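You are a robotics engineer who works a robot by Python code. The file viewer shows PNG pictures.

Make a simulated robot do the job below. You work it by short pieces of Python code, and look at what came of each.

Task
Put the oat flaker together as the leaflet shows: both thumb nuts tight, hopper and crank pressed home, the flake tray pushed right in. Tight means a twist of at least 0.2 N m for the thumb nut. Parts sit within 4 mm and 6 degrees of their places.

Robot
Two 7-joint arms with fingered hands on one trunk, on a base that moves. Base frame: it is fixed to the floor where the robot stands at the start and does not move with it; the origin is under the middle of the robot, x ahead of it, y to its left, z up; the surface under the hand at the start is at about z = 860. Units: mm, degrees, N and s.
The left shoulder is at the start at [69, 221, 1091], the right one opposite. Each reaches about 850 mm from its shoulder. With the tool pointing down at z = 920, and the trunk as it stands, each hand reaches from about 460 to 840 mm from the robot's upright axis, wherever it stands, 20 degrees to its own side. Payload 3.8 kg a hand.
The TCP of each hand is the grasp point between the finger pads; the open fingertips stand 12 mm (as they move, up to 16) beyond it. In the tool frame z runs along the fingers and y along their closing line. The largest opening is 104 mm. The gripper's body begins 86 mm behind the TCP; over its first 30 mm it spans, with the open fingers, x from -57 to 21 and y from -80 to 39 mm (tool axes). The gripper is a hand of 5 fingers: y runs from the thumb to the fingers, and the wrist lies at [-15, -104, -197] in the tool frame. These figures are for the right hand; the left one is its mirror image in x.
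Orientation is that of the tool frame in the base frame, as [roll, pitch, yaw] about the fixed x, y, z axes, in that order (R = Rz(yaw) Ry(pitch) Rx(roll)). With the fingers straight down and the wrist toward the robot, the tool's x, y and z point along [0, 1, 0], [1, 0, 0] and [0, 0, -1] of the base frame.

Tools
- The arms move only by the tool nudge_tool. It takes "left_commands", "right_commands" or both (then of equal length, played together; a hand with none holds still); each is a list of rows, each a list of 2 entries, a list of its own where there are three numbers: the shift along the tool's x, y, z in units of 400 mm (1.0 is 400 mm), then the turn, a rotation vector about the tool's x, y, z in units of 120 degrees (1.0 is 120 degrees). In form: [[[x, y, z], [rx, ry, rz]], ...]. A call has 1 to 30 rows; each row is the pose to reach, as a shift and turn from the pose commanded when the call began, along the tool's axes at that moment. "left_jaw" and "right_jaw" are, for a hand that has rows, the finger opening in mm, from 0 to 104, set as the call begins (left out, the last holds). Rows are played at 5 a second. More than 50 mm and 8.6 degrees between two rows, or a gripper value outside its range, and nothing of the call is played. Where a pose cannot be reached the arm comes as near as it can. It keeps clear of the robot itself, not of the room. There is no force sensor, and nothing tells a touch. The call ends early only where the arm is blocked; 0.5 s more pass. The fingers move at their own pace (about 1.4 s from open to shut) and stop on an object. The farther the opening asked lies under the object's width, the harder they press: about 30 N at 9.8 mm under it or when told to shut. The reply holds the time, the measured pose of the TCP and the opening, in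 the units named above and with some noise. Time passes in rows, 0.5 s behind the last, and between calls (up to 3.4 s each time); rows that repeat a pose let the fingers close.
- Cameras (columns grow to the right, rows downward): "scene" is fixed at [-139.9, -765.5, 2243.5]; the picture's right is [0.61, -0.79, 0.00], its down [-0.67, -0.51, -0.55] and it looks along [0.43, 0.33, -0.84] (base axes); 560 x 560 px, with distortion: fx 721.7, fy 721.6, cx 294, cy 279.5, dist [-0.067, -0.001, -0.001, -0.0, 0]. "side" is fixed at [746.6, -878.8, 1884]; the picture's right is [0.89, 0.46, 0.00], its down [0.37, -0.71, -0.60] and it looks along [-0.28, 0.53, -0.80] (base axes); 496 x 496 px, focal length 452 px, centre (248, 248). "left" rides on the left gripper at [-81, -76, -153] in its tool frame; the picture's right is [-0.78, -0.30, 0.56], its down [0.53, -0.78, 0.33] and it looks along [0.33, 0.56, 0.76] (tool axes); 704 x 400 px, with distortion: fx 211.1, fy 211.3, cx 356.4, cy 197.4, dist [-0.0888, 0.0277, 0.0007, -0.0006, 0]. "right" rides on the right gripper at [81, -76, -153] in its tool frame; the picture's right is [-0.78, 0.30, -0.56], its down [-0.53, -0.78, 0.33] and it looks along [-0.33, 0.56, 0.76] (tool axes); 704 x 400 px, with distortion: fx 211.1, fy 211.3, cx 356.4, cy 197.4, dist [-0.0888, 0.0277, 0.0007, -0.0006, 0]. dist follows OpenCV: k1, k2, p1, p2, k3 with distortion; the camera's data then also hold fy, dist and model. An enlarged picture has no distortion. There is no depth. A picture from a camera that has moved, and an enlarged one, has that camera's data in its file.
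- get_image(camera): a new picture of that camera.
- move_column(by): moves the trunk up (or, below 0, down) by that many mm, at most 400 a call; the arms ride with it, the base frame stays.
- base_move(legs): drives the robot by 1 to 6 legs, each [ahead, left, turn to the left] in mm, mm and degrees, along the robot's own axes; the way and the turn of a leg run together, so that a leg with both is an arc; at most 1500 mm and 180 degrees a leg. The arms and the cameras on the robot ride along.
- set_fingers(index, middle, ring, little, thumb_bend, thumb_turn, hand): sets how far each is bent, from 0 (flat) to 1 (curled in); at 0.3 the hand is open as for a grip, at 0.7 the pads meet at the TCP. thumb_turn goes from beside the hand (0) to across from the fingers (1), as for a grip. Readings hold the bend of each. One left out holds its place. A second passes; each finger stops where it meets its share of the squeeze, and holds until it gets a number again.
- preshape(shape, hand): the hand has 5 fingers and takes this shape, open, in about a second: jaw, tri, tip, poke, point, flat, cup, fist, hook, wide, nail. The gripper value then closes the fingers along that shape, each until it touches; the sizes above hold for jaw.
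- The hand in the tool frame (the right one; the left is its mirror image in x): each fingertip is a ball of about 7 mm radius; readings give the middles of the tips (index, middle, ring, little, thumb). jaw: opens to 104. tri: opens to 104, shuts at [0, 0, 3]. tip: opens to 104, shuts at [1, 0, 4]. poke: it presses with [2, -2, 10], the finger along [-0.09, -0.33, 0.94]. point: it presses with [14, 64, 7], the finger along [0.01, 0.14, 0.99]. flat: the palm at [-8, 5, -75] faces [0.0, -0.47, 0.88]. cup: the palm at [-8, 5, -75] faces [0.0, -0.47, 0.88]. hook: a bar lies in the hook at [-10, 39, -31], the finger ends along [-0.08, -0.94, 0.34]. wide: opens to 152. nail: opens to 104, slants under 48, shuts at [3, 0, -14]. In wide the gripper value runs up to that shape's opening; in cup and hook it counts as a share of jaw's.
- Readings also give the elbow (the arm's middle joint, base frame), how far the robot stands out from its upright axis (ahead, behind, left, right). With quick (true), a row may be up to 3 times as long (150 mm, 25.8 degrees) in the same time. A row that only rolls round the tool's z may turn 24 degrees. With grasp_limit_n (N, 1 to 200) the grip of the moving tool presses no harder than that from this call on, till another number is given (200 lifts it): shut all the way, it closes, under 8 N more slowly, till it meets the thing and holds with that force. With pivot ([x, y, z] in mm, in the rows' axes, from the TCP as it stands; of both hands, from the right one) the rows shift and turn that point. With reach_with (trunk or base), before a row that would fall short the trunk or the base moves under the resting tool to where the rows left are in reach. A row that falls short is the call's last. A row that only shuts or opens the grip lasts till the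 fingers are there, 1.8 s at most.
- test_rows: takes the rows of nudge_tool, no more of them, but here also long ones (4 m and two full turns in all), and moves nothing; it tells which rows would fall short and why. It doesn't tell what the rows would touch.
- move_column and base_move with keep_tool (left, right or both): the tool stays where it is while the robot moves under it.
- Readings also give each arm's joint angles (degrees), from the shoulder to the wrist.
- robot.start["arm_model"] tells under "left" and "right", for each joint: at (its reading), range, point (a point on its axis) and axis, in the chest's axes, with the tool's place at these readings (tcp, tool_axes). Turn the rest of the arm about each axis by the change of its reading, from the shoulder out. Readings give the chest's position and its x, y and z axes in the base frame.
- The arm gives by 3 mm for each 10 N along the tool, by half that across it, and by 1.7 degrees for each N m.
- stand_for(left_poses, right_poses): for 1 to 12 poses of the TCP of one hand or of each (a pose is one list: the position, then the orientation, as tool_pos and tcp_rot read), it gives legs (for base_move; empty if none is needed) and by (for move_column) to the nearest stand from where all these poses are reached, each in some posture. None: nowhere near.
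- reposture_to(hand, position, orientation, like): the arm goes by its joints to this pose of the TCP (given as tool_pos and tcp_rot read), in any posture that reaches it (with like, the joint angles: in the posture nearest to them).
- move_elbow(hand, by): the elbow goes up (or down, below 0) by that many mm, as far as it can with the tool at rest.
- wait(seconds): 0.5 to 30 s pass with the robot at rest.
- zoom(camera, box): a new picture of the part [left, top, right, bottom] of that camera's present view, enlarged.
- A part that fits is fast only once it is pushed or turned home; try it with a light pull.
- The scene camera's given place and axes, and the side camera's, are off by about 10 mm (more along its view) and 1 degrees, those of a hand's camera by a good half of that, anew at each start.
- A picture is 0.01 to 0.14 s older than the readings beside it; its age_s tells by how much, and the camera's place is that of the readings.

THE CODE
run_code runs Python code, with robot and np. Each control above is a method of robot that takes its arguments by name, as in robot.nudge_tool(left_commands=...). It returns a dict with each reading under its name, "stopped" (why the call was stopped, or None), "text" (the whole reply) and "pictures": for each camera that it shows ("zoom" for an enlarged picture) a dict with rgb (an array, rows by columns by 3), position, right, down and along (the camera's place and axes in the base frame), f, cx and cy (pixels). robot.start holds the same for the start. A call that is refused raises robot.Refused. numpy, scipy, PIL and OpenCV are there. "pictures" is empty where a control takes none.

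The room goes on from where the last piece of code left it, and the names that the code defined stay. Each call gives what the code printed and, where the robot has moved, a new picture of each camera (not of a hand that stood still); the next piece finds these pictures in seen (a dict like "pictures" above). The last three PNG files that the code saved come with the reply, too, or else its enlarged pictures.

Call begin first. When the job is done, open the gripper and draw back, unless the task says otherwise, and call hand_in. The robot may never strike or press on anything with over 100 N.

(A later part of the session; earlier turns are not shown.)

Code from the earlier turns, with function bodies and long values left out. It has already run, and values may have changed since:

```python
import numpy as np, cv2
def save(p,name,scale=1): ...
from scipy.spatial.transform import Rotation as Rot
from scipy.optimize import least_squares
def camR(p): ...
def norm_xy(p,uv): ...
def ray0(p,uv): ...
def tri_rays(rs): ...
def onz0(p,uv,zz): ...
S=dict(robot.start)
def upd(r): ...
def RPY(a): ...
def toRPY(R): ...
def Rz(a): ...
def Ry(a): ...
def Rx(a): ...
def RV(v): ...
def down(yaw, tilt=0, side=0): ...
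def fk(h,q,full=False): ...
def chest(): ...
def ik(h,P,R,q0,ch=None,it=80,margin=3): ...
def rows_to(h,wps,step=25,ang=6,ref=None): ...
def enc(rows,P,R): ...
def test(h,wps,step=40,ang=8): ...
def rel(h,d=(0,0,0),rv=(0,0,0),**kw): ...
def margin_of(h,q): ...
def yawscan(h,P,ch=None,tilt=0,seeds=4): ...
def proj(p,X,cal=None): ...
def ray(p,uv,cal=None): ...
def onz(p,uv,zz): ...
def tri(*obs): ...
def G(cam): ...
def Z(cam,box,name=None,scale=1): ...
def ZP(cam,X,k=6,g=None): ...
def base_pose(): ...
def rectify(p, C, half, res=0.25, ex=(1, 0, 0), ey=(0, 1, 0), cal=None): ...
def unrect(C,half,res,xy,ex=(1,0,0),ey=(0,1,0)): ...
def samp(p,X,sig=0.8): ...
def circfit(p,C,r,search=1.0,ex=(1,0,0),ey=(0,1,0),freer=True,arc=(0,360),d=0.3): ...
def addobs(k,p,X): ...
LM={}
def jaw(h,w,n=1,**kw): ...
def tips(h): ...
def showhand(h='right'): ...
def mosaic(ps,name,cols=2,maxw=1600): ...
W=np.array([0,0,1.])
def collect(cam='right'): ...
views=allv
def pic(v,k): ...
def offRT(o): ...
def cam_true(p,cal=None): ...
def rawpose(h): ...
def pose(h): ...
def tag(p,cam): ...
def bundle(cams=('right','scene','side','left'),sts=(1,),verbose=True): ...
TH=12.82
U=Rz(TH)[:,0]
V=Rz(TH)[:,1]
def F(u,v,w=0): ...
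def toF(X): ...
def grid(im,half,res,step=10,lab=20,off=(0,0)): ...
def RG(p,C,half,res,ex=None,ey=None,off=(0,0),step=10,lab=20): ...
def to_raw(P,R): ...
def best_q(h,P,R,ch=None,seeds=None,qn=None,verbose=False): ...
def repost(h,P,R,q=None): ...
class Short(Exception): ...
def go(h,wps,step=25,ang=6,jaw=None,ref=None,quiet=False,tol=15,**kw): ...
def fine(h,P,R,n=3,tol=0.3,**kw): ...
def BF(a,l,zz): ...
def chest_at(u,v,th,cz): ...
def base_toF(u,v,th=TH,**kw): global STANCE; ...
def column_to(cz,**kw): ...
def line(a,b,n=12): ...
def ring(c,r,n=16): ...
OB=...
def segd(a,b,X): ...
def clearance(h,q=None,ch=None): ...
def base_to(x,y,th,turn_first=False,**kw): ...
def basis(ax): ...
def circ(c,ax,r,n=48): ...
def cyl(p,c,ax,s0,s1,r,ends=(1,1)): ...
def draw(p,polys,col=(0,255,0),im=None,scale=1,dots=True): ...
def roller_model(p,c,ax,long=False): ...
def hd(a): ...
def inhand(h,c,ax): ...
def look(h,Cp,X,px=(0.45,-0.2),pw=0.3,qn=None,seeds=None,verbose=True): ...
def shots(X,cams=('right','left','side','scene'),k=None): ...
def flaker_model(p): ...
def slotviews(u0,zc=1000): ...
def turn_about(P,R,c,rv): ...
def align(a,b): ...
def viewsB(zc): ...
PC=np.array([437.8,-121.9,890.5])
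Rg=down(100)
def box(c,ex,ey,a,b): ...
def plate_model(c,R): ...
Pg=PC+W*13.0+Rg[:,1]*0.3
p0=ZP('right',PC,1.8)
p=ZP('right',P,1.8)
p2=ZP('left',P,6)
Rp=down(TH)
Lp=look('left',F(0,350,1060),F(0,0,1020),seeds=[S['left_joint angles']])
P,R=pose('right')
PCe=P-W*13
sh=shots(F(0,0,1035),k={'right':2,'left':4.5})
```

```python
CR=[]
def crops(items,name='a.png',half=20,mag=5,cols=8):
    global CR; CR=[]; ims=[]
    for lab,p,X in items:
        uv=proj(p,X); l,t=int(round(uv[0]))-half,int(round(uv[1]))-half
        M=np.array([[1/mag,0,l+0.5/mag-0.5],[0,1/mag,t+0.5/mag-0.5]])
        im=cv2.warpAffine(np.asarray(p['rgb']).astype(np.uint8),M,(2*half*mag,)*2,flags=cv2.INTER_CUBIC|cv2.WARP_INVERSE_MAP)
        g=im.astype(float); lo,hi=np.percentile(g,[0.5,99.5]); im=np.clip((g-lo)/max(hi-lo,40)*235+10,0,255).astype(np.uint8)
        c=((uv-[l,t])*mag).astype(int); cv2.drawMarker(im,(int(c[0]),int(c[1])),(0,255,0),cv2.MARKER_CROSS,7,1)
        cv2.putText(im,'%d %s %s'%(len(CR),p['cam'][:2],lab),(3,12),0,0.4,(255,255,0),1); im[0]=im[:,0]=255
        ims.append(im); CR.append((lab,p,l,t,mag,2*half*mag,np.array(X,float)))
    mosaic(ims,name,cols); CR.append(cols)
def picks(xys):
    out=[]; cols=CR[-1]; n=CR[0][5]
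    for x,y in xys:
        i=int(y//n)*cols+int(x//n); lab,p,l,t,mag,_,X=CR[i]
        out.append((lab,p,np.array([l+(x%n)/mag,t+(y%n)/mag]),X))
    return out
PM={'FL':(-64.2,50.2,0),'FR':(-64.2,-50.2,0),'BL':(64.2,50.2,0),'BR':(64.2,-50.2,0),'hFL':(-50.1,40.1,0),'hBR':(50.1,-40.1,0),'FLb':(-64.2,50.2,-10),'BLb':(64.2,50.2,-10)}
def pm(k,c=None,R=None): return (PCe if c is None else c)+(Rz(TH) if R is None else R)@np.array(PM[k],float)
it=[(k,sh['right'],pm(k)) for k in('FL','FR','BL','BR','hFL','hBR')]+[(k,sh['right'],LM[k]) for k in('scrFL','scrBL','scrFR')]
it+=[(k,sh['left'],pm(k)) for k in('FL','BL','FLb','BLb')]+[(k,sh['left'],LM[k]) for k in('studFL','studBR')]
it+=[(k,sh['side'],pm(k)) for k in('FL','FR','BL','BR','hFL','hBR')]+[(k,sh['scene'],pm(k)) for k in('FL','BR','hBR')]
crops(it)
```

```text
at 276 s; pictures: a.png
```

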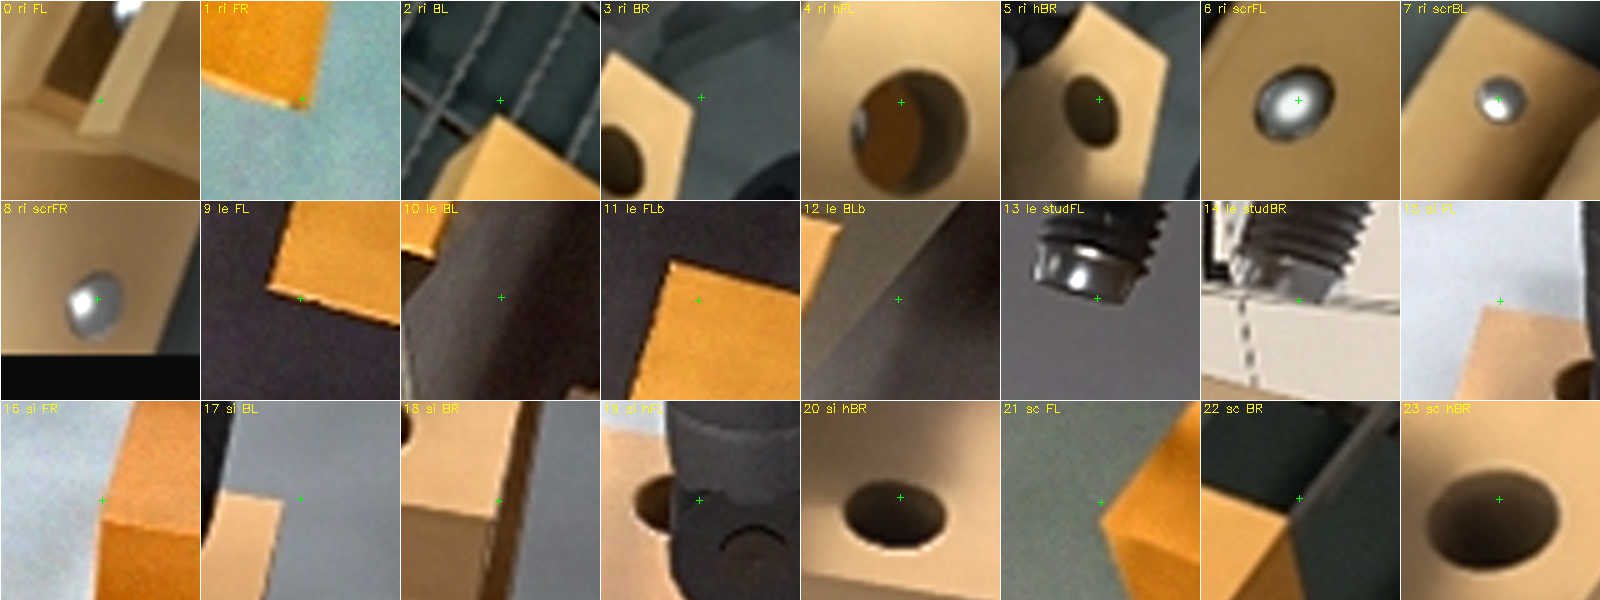

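```python
def fitpose(obs,model,c0,R0,refs=None,fix=None,wt=None):
    refs=refs or LM; pics=[]; 
    for o in obs:
        if not any(o[1] is p for p in pics): pics.append(o[1])
    rays=[ray(p,uv) for k,p,uv,X in obs]; pi=[[i for i,q in enumerate(pics) if q is p][0] for k,p,uv,X in obs]
    sig=np.array([{'right':1.2,'left':1.5}.get(p['cam'],0.2) for p in pics])
    def res(v,split=False):
        c=c0+v[:3]; R=RV(v[3:6])@R0; sft=v[6:].reshape(-1,3); E=[]
        for (k,p,uv,X),(o,d),i in zip(obs,rays,pi):
            Y=c+R@np.array(model[k],float) if k in model else refs[k]
            w=Y-o-sft[i]; E.append(w-d*(w@d))
        E=np.array(E)
        if split: return E
        return np.r_[E.ravel()/0.3,(sft/sig[:,None]).ravel(),v[:3]/20,v[3:6]/10]
    o=least_squares(res,np.zeros(6+3*len(pics)),loss='soft_l1'); v=o.x
    print('res',np.linalg.norm(res(v,True),axis=1)); print('cam shifts',[(p['cam'],np.round(s@Rz(TH),1).tolist()) for p,s in zip(pics,v[6:].reshape(-1,3))])
    c=c0+v[:3]; R=RV(v[3:6])@R0; print('centre F',toF(c),'rot about U,V,W',Rot.from_matrix(Rz(TH).T@R).as_rotvec(degrees=True))
    return c,R
ob=picks([(78,133),(307,110),(497,114),(693,109),(909,131),(1091,111),(1294,103),(1501,100),(95,305),(269,289),(434,257),(671,262),(841,227),(1083,292),(1284,295),(1484,305),(101,520),(283,501),(495,518),(895,514),(1100,522),(1288,522),(1493,520)])
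pc,pR=fitpose(ob,PM,PCe,Rz(TH))
P,R=pose('right'); inP=(R.T@(pc-P),R.T@pR); print(inP[0])
for k in('hFL','hBR'): print(k,toF(pm(k,pc,pR)))
print(toF(LM['studFL']),toF(LM['studBR']))
```

```text
res [1.95 0.34 0.56 0.34 0.32 0.13 0.45 0.35 0.55 0.36 0.26 1.68 1.85 0.1  0.67 0.12 0.52 0.21 0.24 0.11 0.11 0.43 0.17]
cam shifts [('right', [0.4, 0.1, -0.7]), ('left', [1.5, 2.6, 0.5]), ('side', [-0.3, 0.0, 0.0]), ('scene', [0.0, -0.2, -0.1])]
centre F [  -1.08    0.92 1051.31] rot about U,V,W [0.8  0.41 0.66]
[-0.52 -1.1  14.06]
hFL [ -51.63   40.44 1052.22]
hBR [  49.48  -38.59 1050.39]
[ -50.14   40.11 1027.14] [  50.14  -40.11 1026.92]
at 276 s; pictures: none, as the robot has not moved
```

```python
PM['FLb']=(-64.2,50.2,-12); PM['BLb']=(64.2,50.2,-12)
def tool_for(inp,c,Robj):
    R=Robj@inp[1].T; return c-R@inp[0],R
def obj_now(inp,h='right'):
    P,R=pose(h); return P+R@inp[0],R@inp[1]
def rep(inp):
    c,R=obj_now(inp); print('obj F',toF(c),'rot',Rot.from_matrix(Rz(TH).T@R).as_rotvec(degrees=True))
go('right',tool_for(inP,F(0,0,1046),Rz(TH)),step=2,ang=0.5); rep(inP)
go('right',tool_for(inP,F(0,0,1042),Rz(TH)),step=2,ang=0.5); rep(inP)
def plate_views():
    global sh
    c,R=obj_now(inP)
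    sh=shots(F(0,0,1025),k={'right':2,'left':4.5})
    a=ZP('right',pm('hFL',c,R),6); b=ZP('right',pm('hBR',c,R),6)
    ims=[RG(sh['left'],F(0,47,1015),75,0.15,W,U,off=(1015,0))[200:800]]
    mosaic(ims,'a.png',1)
    ims=[RG(a,F(-50.1,40.1,1027),15,0.075,step=5,lab=5),RG(sh['scene'],F(50.1,-40.1,1027),25,0.125,step=5,lab=5),RG(sh['side'],F(0,-47,1015),75,0.375,W,U,off=(1015,0))]
    mosaic(ims,'b.png',3)
plate_views()
```

```text
right at [ 400.12  123.65 1058.86] err [-0.72 -1.3  -1.19] [-0.4  -0.07  0.06] open 40.3 q [ 51.  28. -55. 110.  26. -95.  57.]
obj F [  -1.     -1.2  1044.81] rot [-0.41  0.02  0.06]
right at [ 401.23  126.04 1057.46] err [0.38 1.1  1.41] [ 0.25 -0.24  0.07] open 40.3 q [ 51.  28. -55. 110.  26. -94.  57.]
obj F [   0.69    1.04 1043.4 ] rot [ 0.19 -0.29  0.07]
at 278 s; pictures: scene, right, side, a.png, b.png
```

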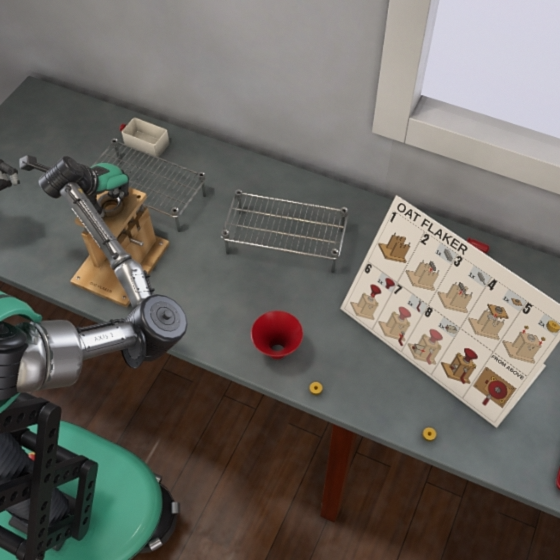

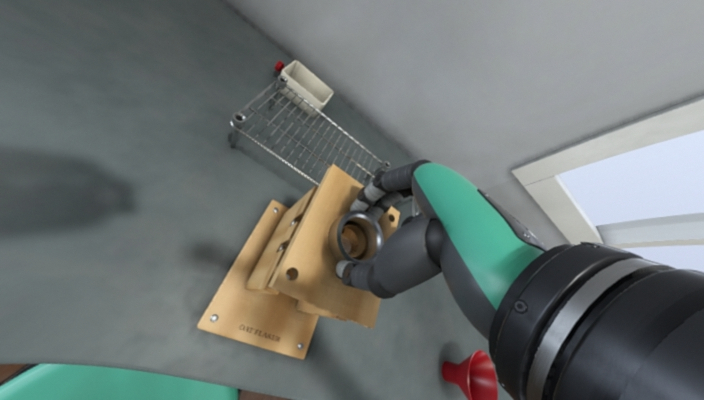

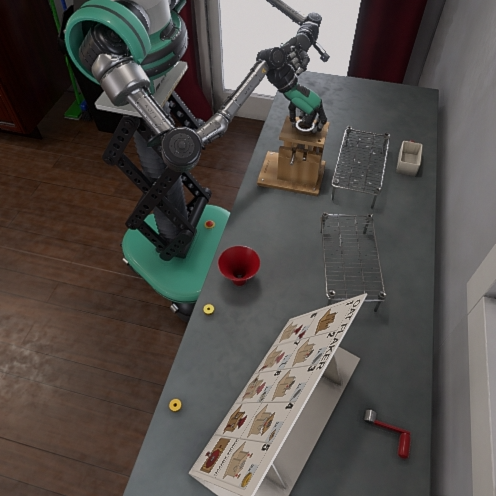

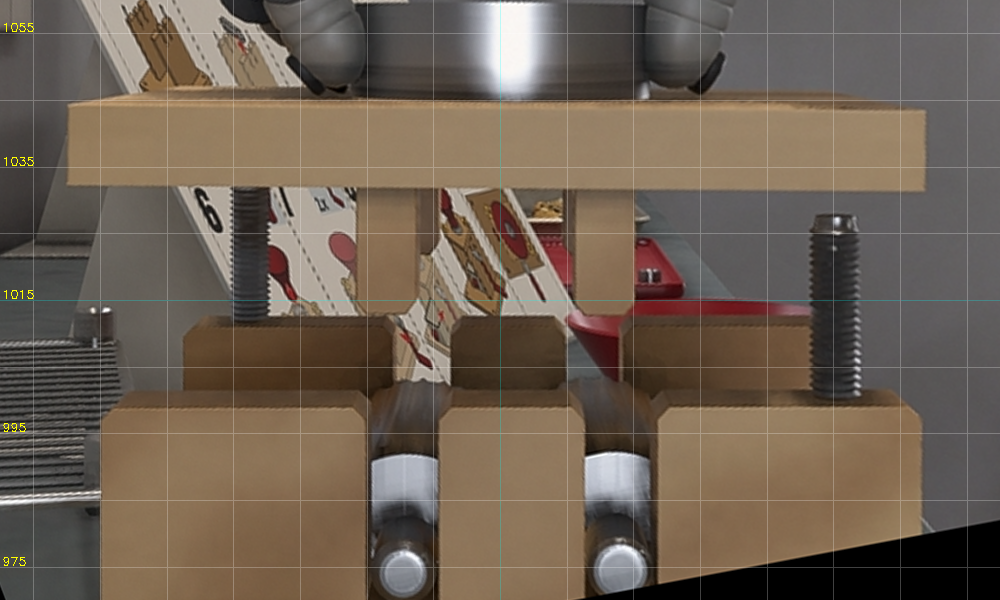

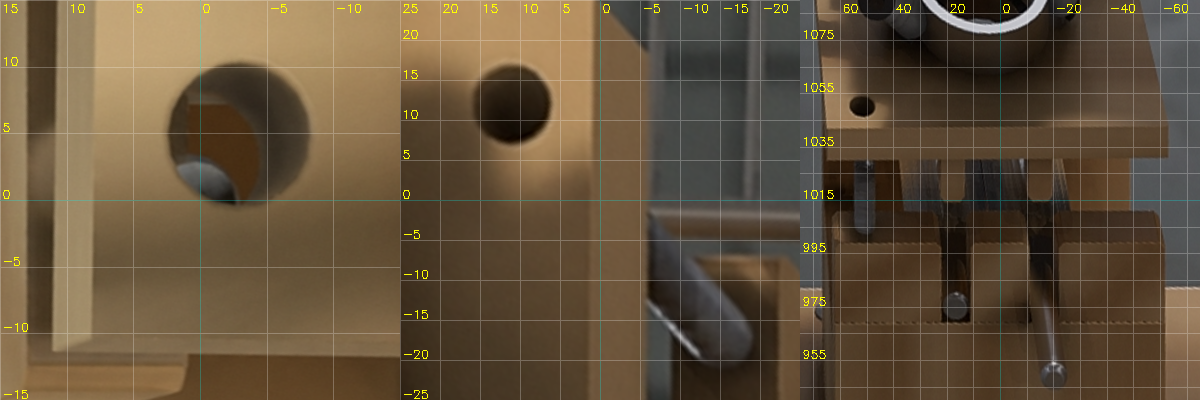

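```python
def settle(h,P,R,back=None,n=4,tol=0.3,step=3,**kw):
    back=W*8 if back is None else back
    for i in range(n):
        go(h,[(P+back,R),(P,R)],step=step,ang=2,quiet=True,**kw)
        p,r=pose(h); e=(p-P)@Rz(TH); ea=Rot.from_matrix(r@R.T).as_rotvec(degrees=True)@Rz(TH); print('  settle err',e,ea)
        if np.linalg.norm(e)<tol*1.5 and np.linalg.norm(ea)<0.25: break
c,Rr=obj_now(inP); P,R=pose('right')
inP=(R.T@(F(2.0,1.1,1043.2)-P),R.T@RV(-W*0.2)@Rz(TH))
settle('right',*tool_for(inP,F(0,0,1041),Rz(TH))); rep(inP)
plate_views()
```

```text
settle err [ 0.23  0.07 -0.2 ] [ 0.1 -0.  -0.1]
obj F [   0.23    0.1  1040.8 ] rot [ 0.1 -0.  -0.1]
at 279 s; pictures: scene, side, a.png, b.png
```

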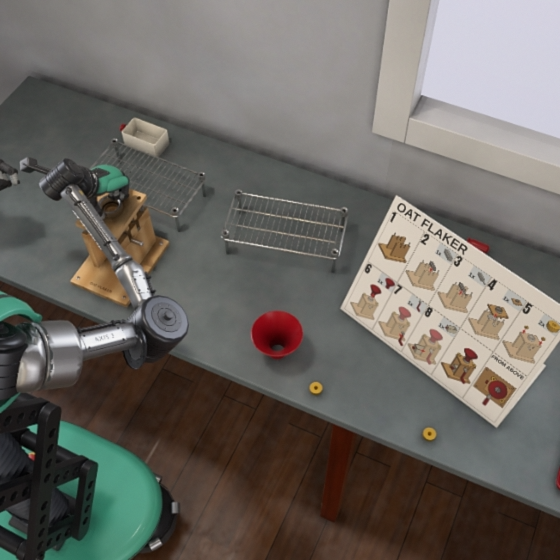

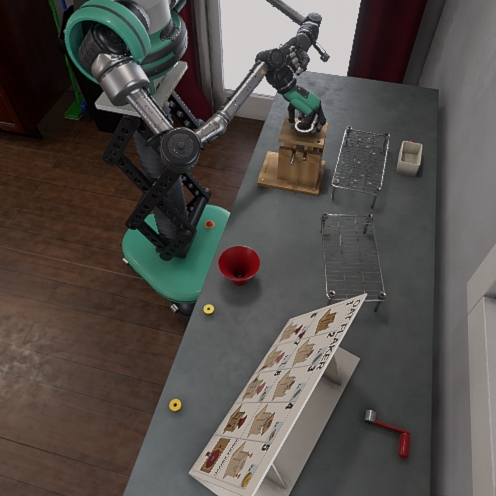

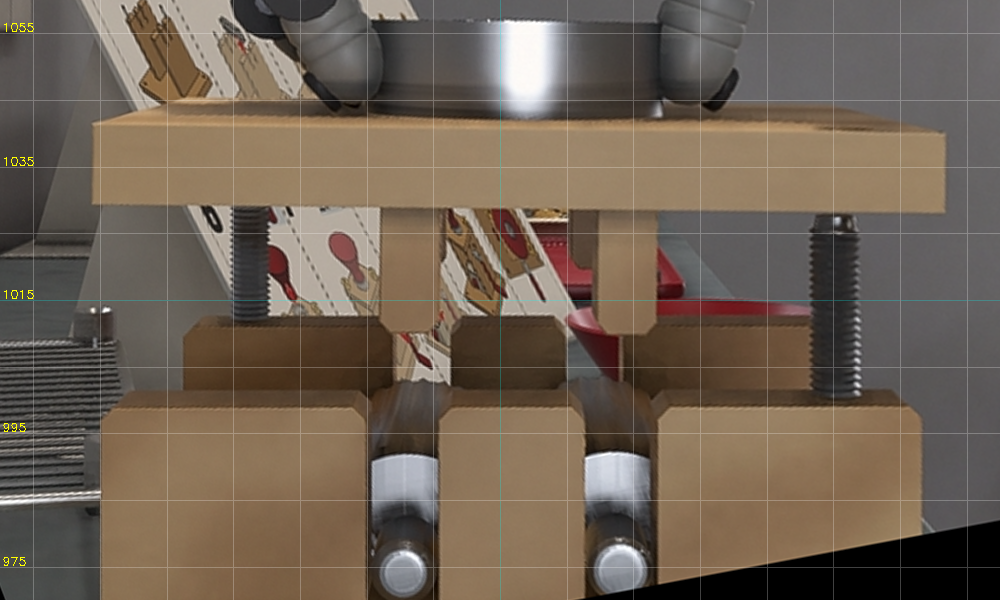

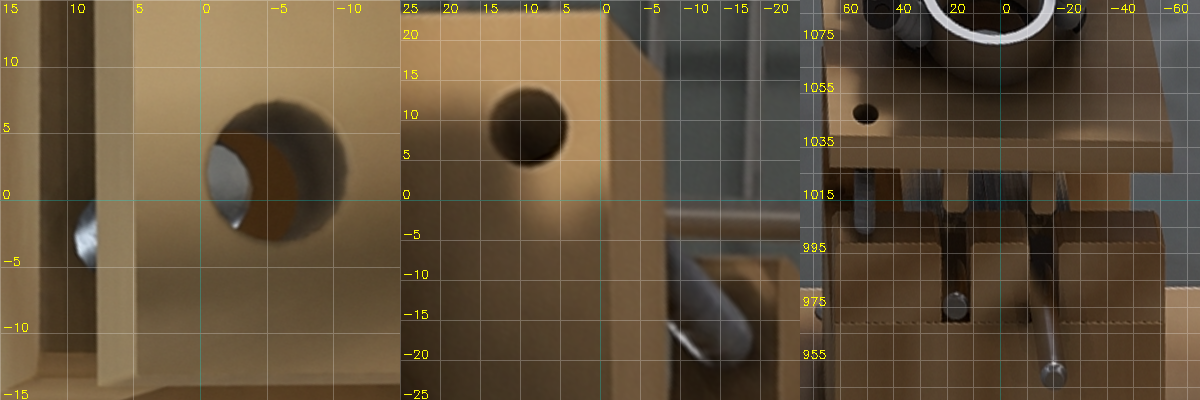

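```python
P,R=pose('right')
go('right',[(P+U*0.5+V*0.3-W*0.5,RV(-W*0.4)@R),(P+U*0.5+V*0.3-W*8,RV(-W*0.4)@R)],step=1.5); rep(inP); showhand()
plate_views()
```

```text
right at [ 399.83  125.05 1045.26] err [-0.32 -0.   -1.8 ] [-0.  -0.  -0.2] open 40.2 q [ 50.  29. -56. 110.  25. -93.  59.]
obj F [   0.41    0.46 1031.  ] rot [ 0.1 -0.  -0.7]
tri 40.2 [0.54, 0.54, 1.0, 1.0, 0.55, 1.0] [[8.6, 27.9, 5.2], [-8.6, 28.2, 4.1], [-24.6, -3.9, -65.3], [-36.5, -5.0, -70.6], [-0.4, -30.4, 2.7]]
at 281 s; pictures: scene, right, side, a.png, b.png
```

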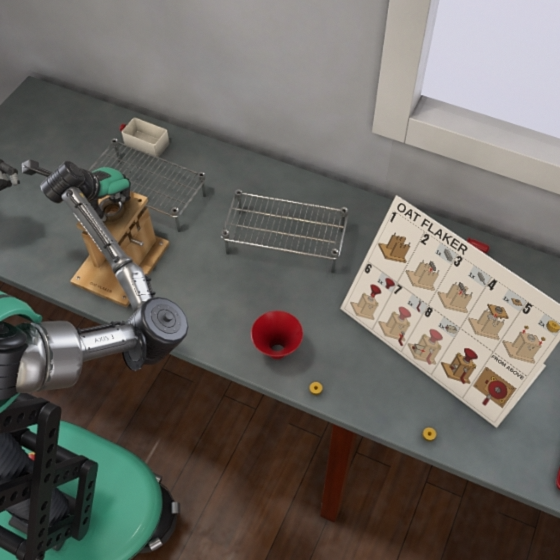

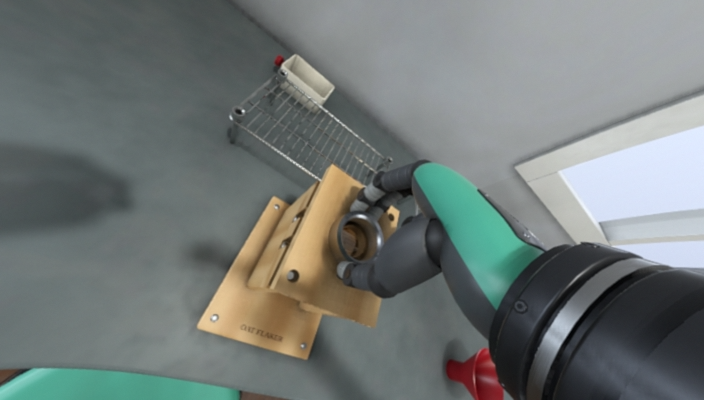

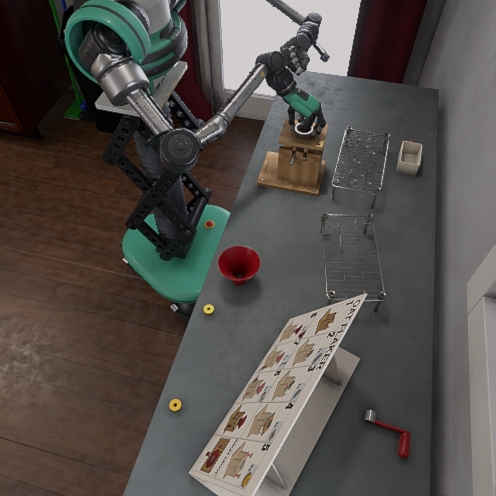

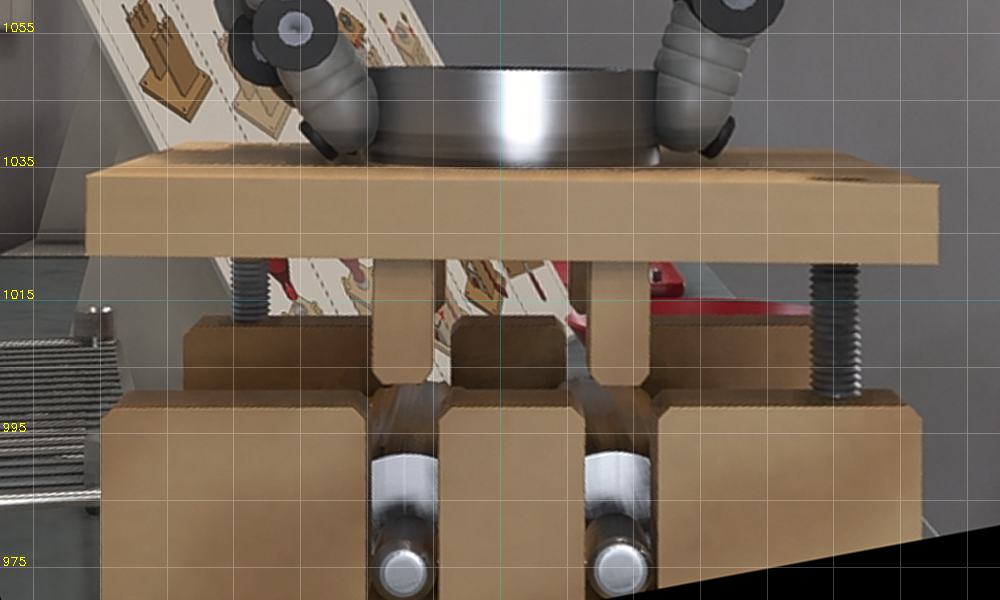

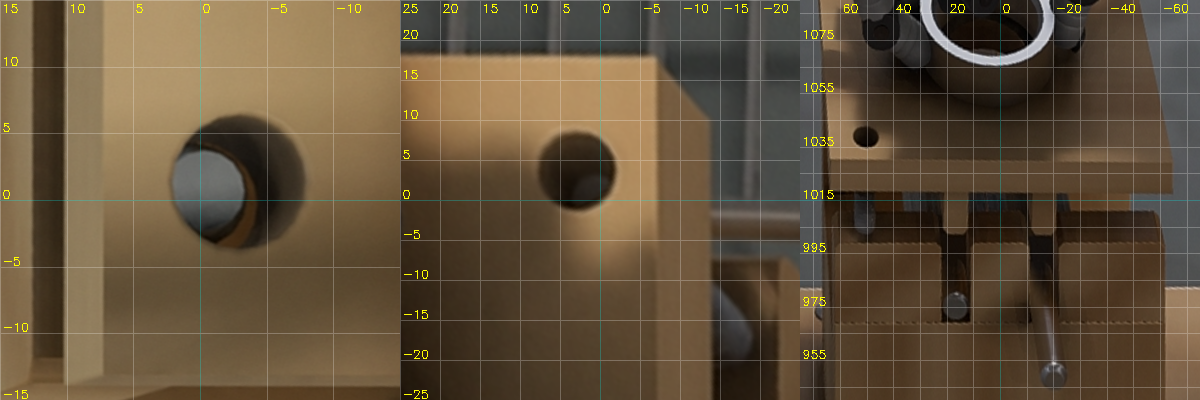

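```python
rel('right',-W*12,step=2); rep(inP); showhand()
rel('right',-W*11,step=2); rep(inP); showhand()
plate_views()
```

```text
right at [ 400.43  124.95 1034.66] err [ 0.6 -0.1  1.4] [0.  0.  0.2] open 40.7 q [ 49.  29. -57. 110.  24. -91.  59.]
obj F [   0.97    0.23 1020.4 ] rot [ 0.1 -0.  -0.5]
tri 40.7 [0.54, 0.54, 1.0, 1.0, 0.55, 1.0] [[7.5, 28.4, 3.5], [-8.6, 28.2, 4.1], [-24.6, -3.9, -65.3], [-36.5, -5.0, -70.6], [-0.4, -30.4, 2.7]]
right at [ 399.02  124.25 1023.76] err [-1.4 -0.7  0.1] [-0.  -0.  -0.2] open 40.7 q [ 48.  30. -57. 109.  23. -90.  59.]
obj F [  -0.55   -0.14 1009.5 ] rot [ 0.1 -0.  -0.7]
tri 40.7 [0.54, 0.54, 1.0, 1.0, 0.55, 1.0] [[8.7, 27.7, 3.9], [-9.0, 29.5, 4.1], [-24.6, -3.9, -65.3], [-36.5, -5.0, -70.6], [-0.4, -30.4, 2.7]]
at 284 s; pictures: scene, right, side, a.png, b.png
```

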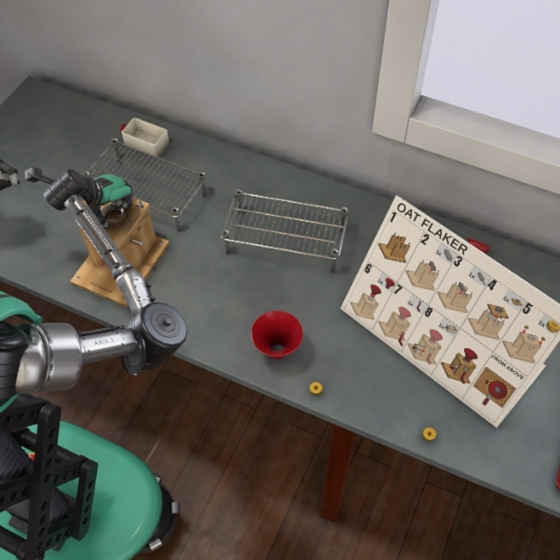

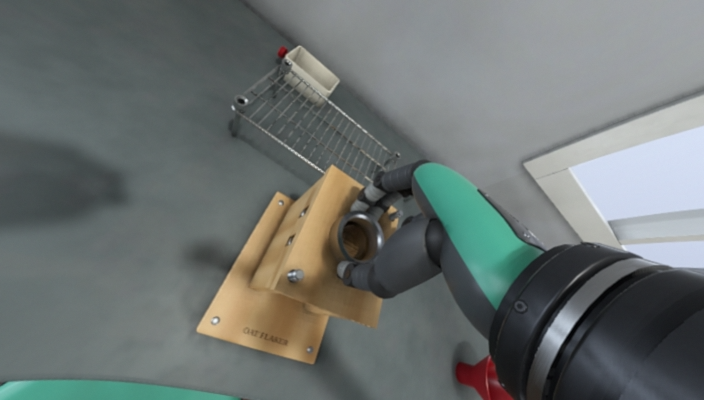

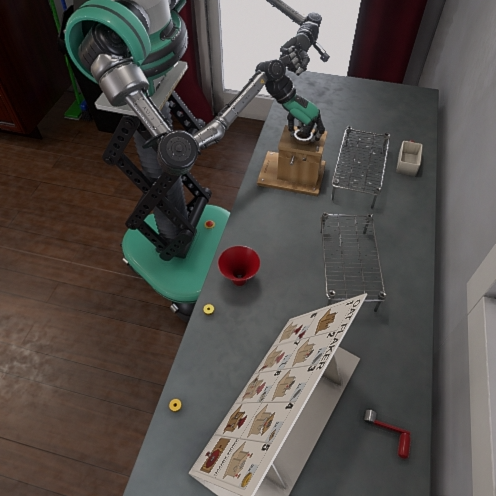

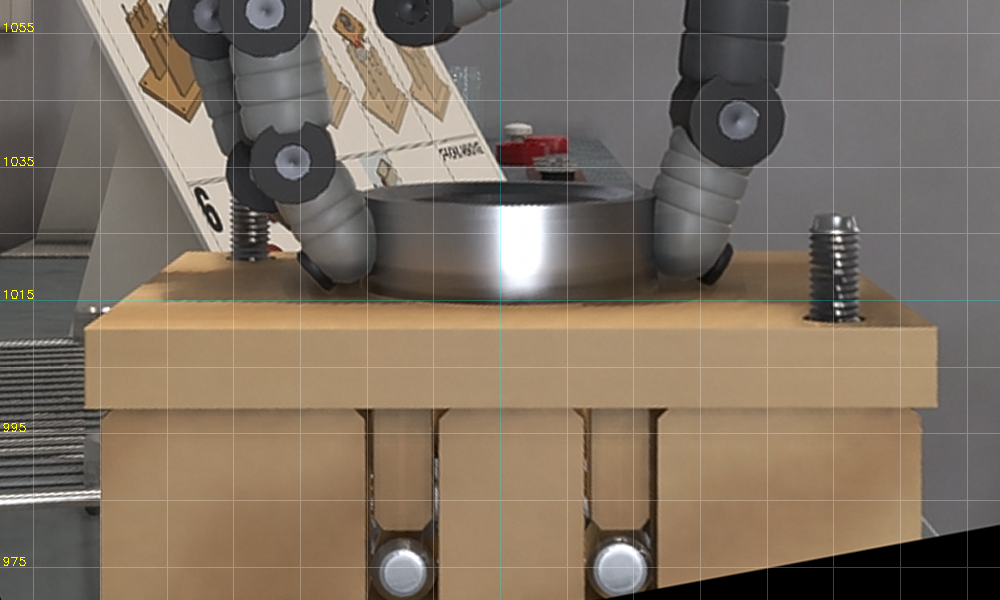

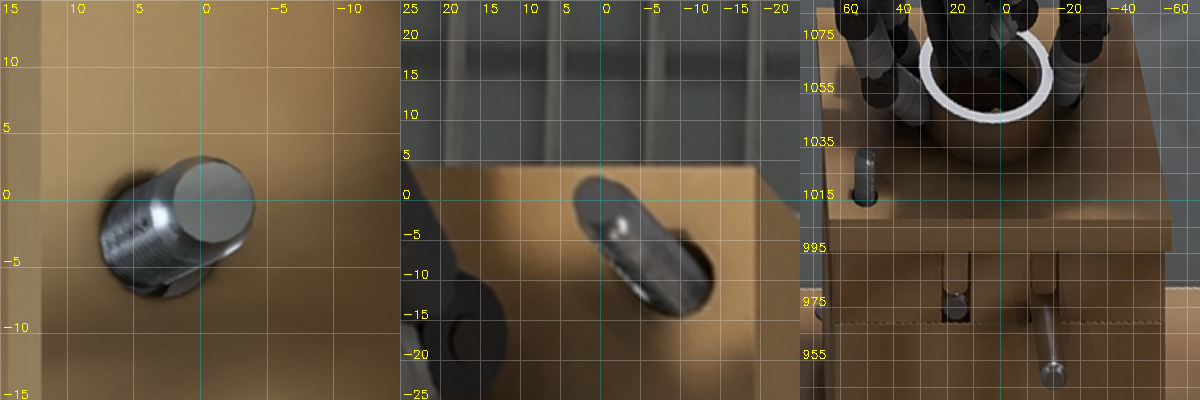

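```python
jaw('right',64,n=3)
rel('right',W*40,step=8)
go('right',(F(0,-130,1180),down(TH)),step=20)
go('left',(Lp[0]+V*130+W*150-U*60,Lp[1]))
OB['flaker']=[F(u,v,1011) for u in (-64,-20,20,64) for v in (-50,0,50)]+[F(-50,40,1027),F(50,-40,1027),F(-16,-76,979)]+ring(F(0,0,1027),26,8)
H0=np.array([390,-315,945.])
hs=[ZP('scene',H0,6),ZP('side',H0,6),views[3]['hop'],views[2]['hop'],views[0]['hop'],views[4]['hop']]
mosaic([RG(p,H0,75,0.3,(1,0,0),(0,1,0),off=(390,-315)) for p in hs],'a.png',3)
```

```text
right at [ 398.93  125.75 1062.16] err [-1.4  1.6 -3.1] [ 0.02 -0.1   0.  ] open 64.3 q [ 51.  28. -55. 111.  26. -95.  58.]
right at [ 429.86   -4.11 1181.16] err [ 1.05 -1.44  1.16] [-0.    0.   -0.34] open 64.3 q [ 56.  45. -36. 116.  48. -99.  44.]
left at [ 221.29  399.32 1280.96] err [-1.68 -2.13 -0.35] [ 0.4   0.33 -0.26] open 0.0 q [ 53.  91. -55. 103.  -5.  85. -40.]
at 293 s; pictures: scene, right, left, side, a.png
```

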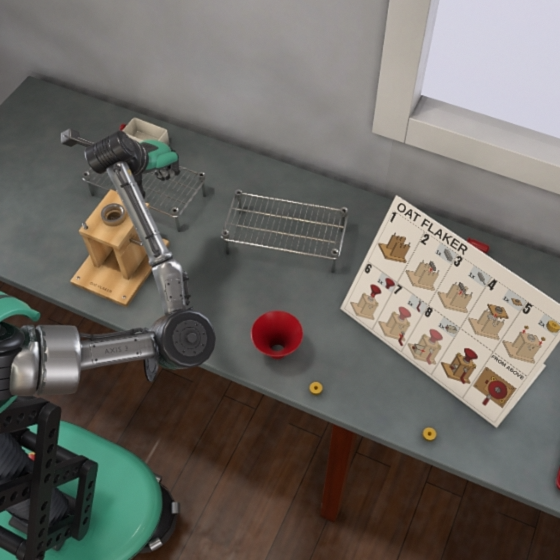

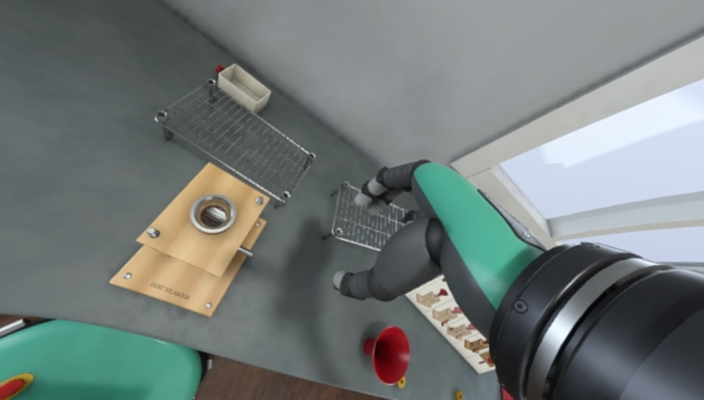

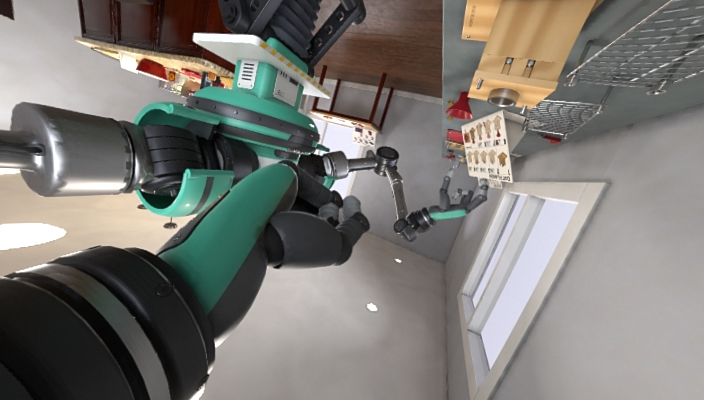

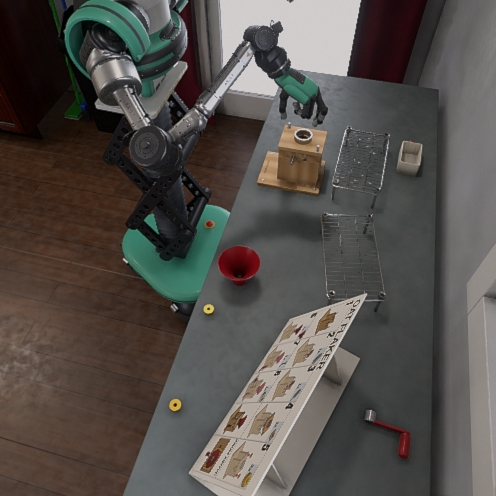

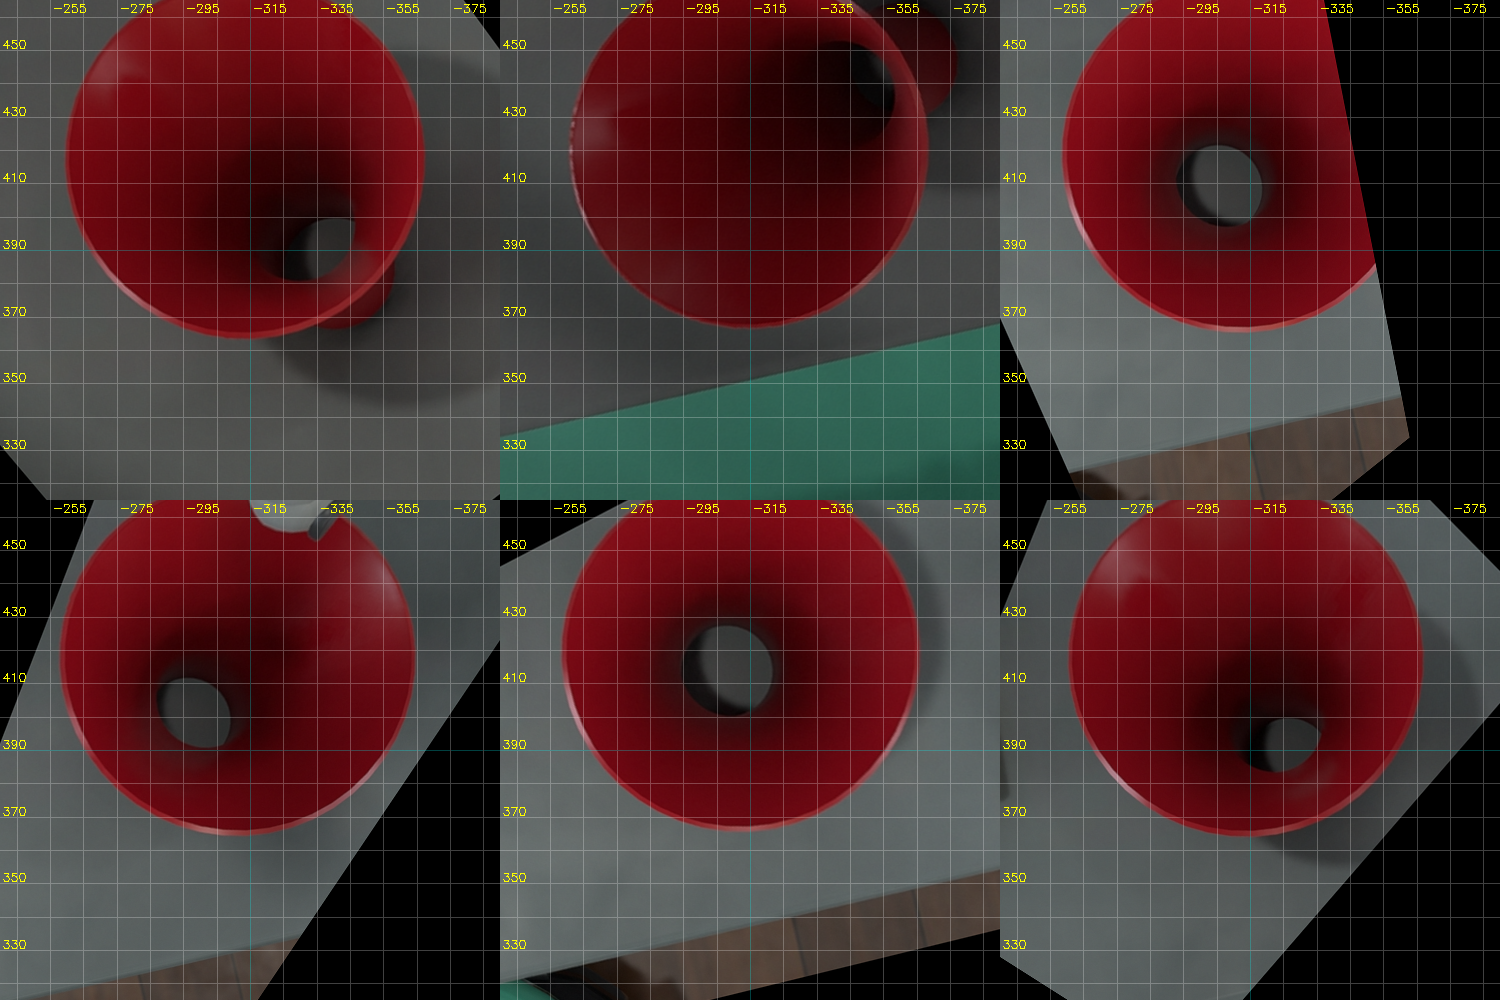

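```python
HC=np.array([419.5,-312,942.]); OB['hopper']=ring(HC,54)
go('right',(BF(470,-200,1150),down(TH)),jaw=42)
base_toF(-590,-330,TH)
N1=LM['nut1'].copy(); Rg=down(TH+5)
go('right',(N1+W*70,Rg),step=20); print(clearance('right'))
def nutfit(p,X,search=4):
    c,r,s=circfit(p,X,4.2,search,freer=False); c2,r2,s2=circfit(p,c,4.2,0.5)
    print('nut hole',c2,'d',c2-X,'r',round(r2,2),round(s2,1)); return c2
def nut_model(c,ax=W): return [circ(c,ax,4.2,24),circ(c,ax,13),circ(c-ax*10,ax,13)]
p=ZP('right',N1,5); c=nutfit(p,N1)
save(draw(p,nut_model(c),scale=1.5),'a.png')
```

```text
right at [ 412.23  -20.08 1150.66] err [0.05 0.43 0.8 ] [ 0.14 -0.17  0.26] open 46.6 q [ 49.  51. -34. 122.  48. -95.  45.]
base [-104.5 -329.9   12.9] [535.0, 379.0, 569.0, 517.0] R [399.0, -424.5, 1151.3] L [206.6, -4.8, 1281.2]
right at [ 394.17 -432.94  942.96] err [-0.53  0.35 -1.43] [ 0.22 -0.03 -0.04] open 41.8 q [ 24.  54. -42. 115.  30. -64.  44.]
{}
nut hole [ 396.86 -433.57  874.39] d [ 2.15 -0.28  0.  ] r 4.31 10.5
at 300 s; pictures: scene, right, left, side, a.png
```

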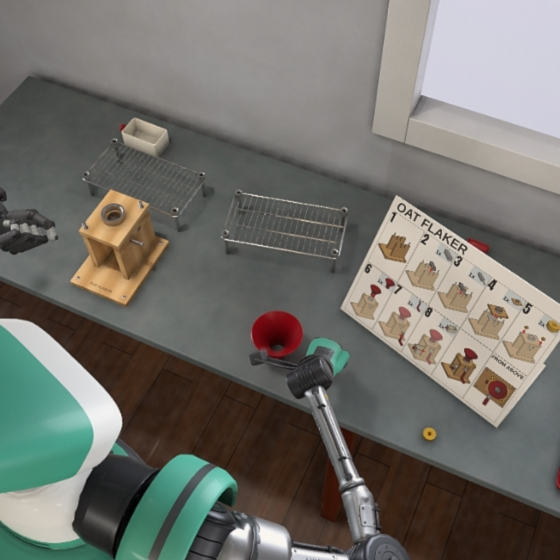

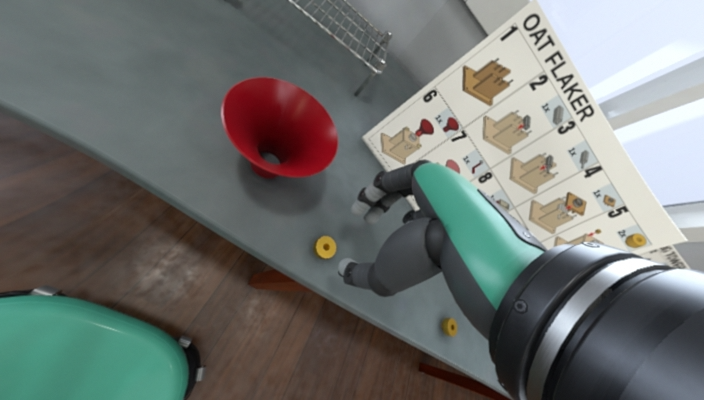

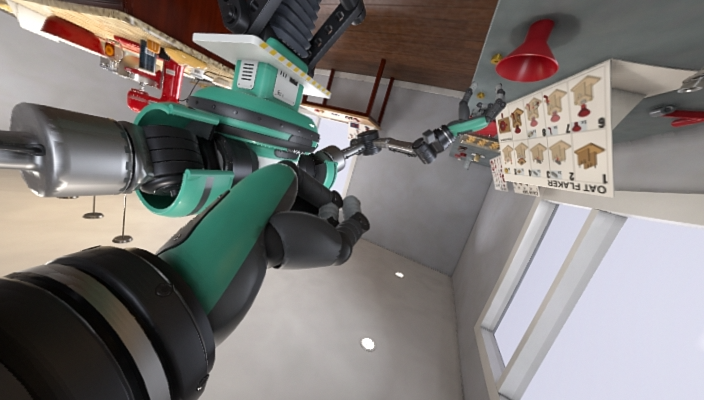

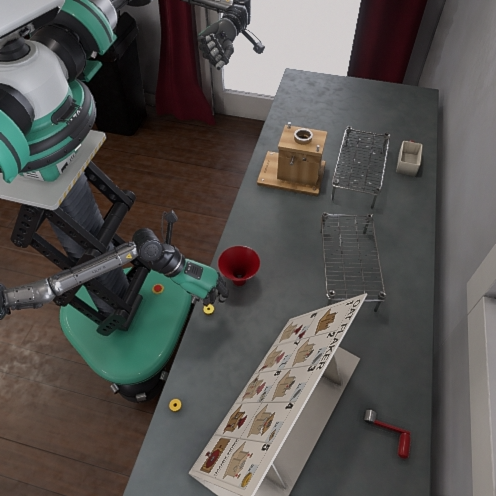

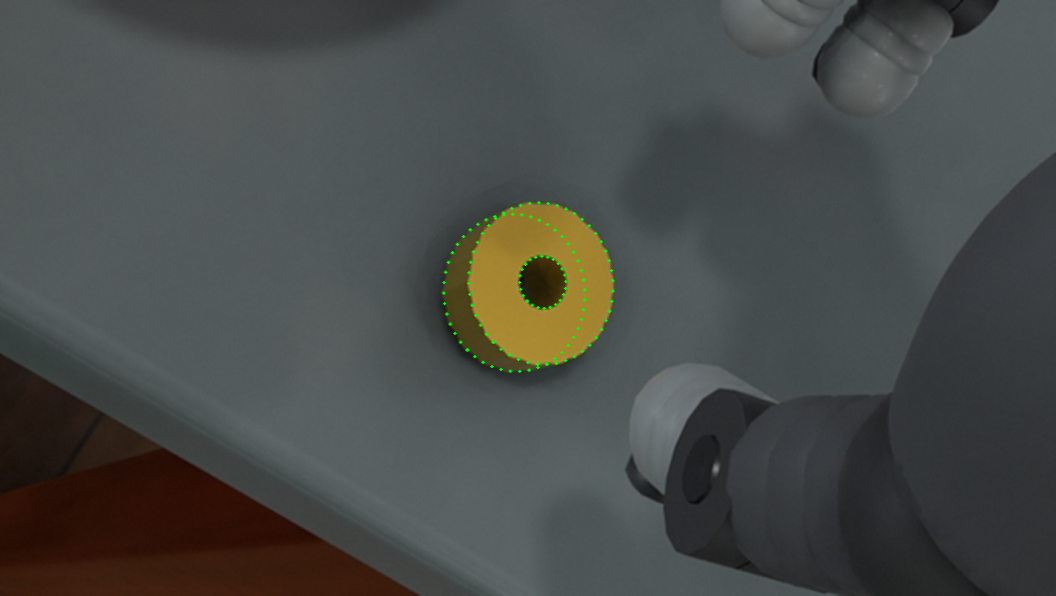

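```python
N1h=c.copy()
Pg=np.r_[N1h[:2],874.0]-Rg[:,1]*0.5
go('right',(Pg+W*20,Rg),step=12,jaw=38)
p=ZP('right',N1h,5); N1h=nutfit(p,N1h,2); Pg=np.r_[N1h[:2],874.0]-Rg[:,1]*0.5
go('right',(Pg,Rg),step=4); showhand()
p0=ZP('right',N1h,5)
jaw('right',0,grasp_limit_n=10); showhand()
p1=ZP('right',N1h,5)
rel('right',W*25,step=5); showhand()
P,R=pose('right'); p2=ZP('right',P,5)
mosaic([draw(p0,nut_model(N1h)),draw(p1,nut_model(N1h)),draw(p2,nut_model(P+R[:,1]*0.5)),ZP('side',P,6)],'a.png')
```

```text
right at [ 397.48 -432.05  895.16] err [1.1  1.68 1.16] [ 0.22 -0.03 -0.04] open 38.5 q [ 22.  52. -45. 110.  26. -58.  46.]
nut hole [ 396.78 -432.5   874.39] d [-0.08  1.07  0.  ] r 4.33 8.7
right at [ 395.97 -433.45  872.46] err [-0.33 -0.79 -1.54] [-0.15  0.48  0.46] open 38.5 q [ 22.  51. -46. 106.  24. -56.  45.]
tri 38.5 [0.55, 0.55, 0.95, 0.96, 0.55, 1.0] [[9.5, 25.8, 4.5], [-8.7, 26.2, 3.6], [-25.1, -6.9, -55.1], [-35.6, -9.1, -62.3], [-0.1, -26.2, 3.4]]
tri 18.4 [0.63, 0.64, 0.96, 0.97, 0.62, 1.0] [[8.5, 16.4, 3.7], [-7.9, 14.4, 4.0], [-25.1, -7.2, -56.4], [-36.0, -8.4, -63.1], [-0.5, -17.7, 3.1]]
right at [ 396.87 -433.85  897.96] err [ 1.  -0.5  0.1] [-0.09 -0.03 -0.  ] open 17.6 q [ 23.  52. -45. 110.  27. -59.  44.]
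tri 17.6 [0.63, 0.65, 1.0, 1.0, 0.62, 1.0] [[8.5, 16.4, 3.7], [-9.0, 13.7, 3.5], [-25.8, -5.5, -65.1], [-37.0, -6.5, -69.1], [-0.5, -17.7, 3.1]]
at 305 s; pictures: scene, right, side, a.png
```

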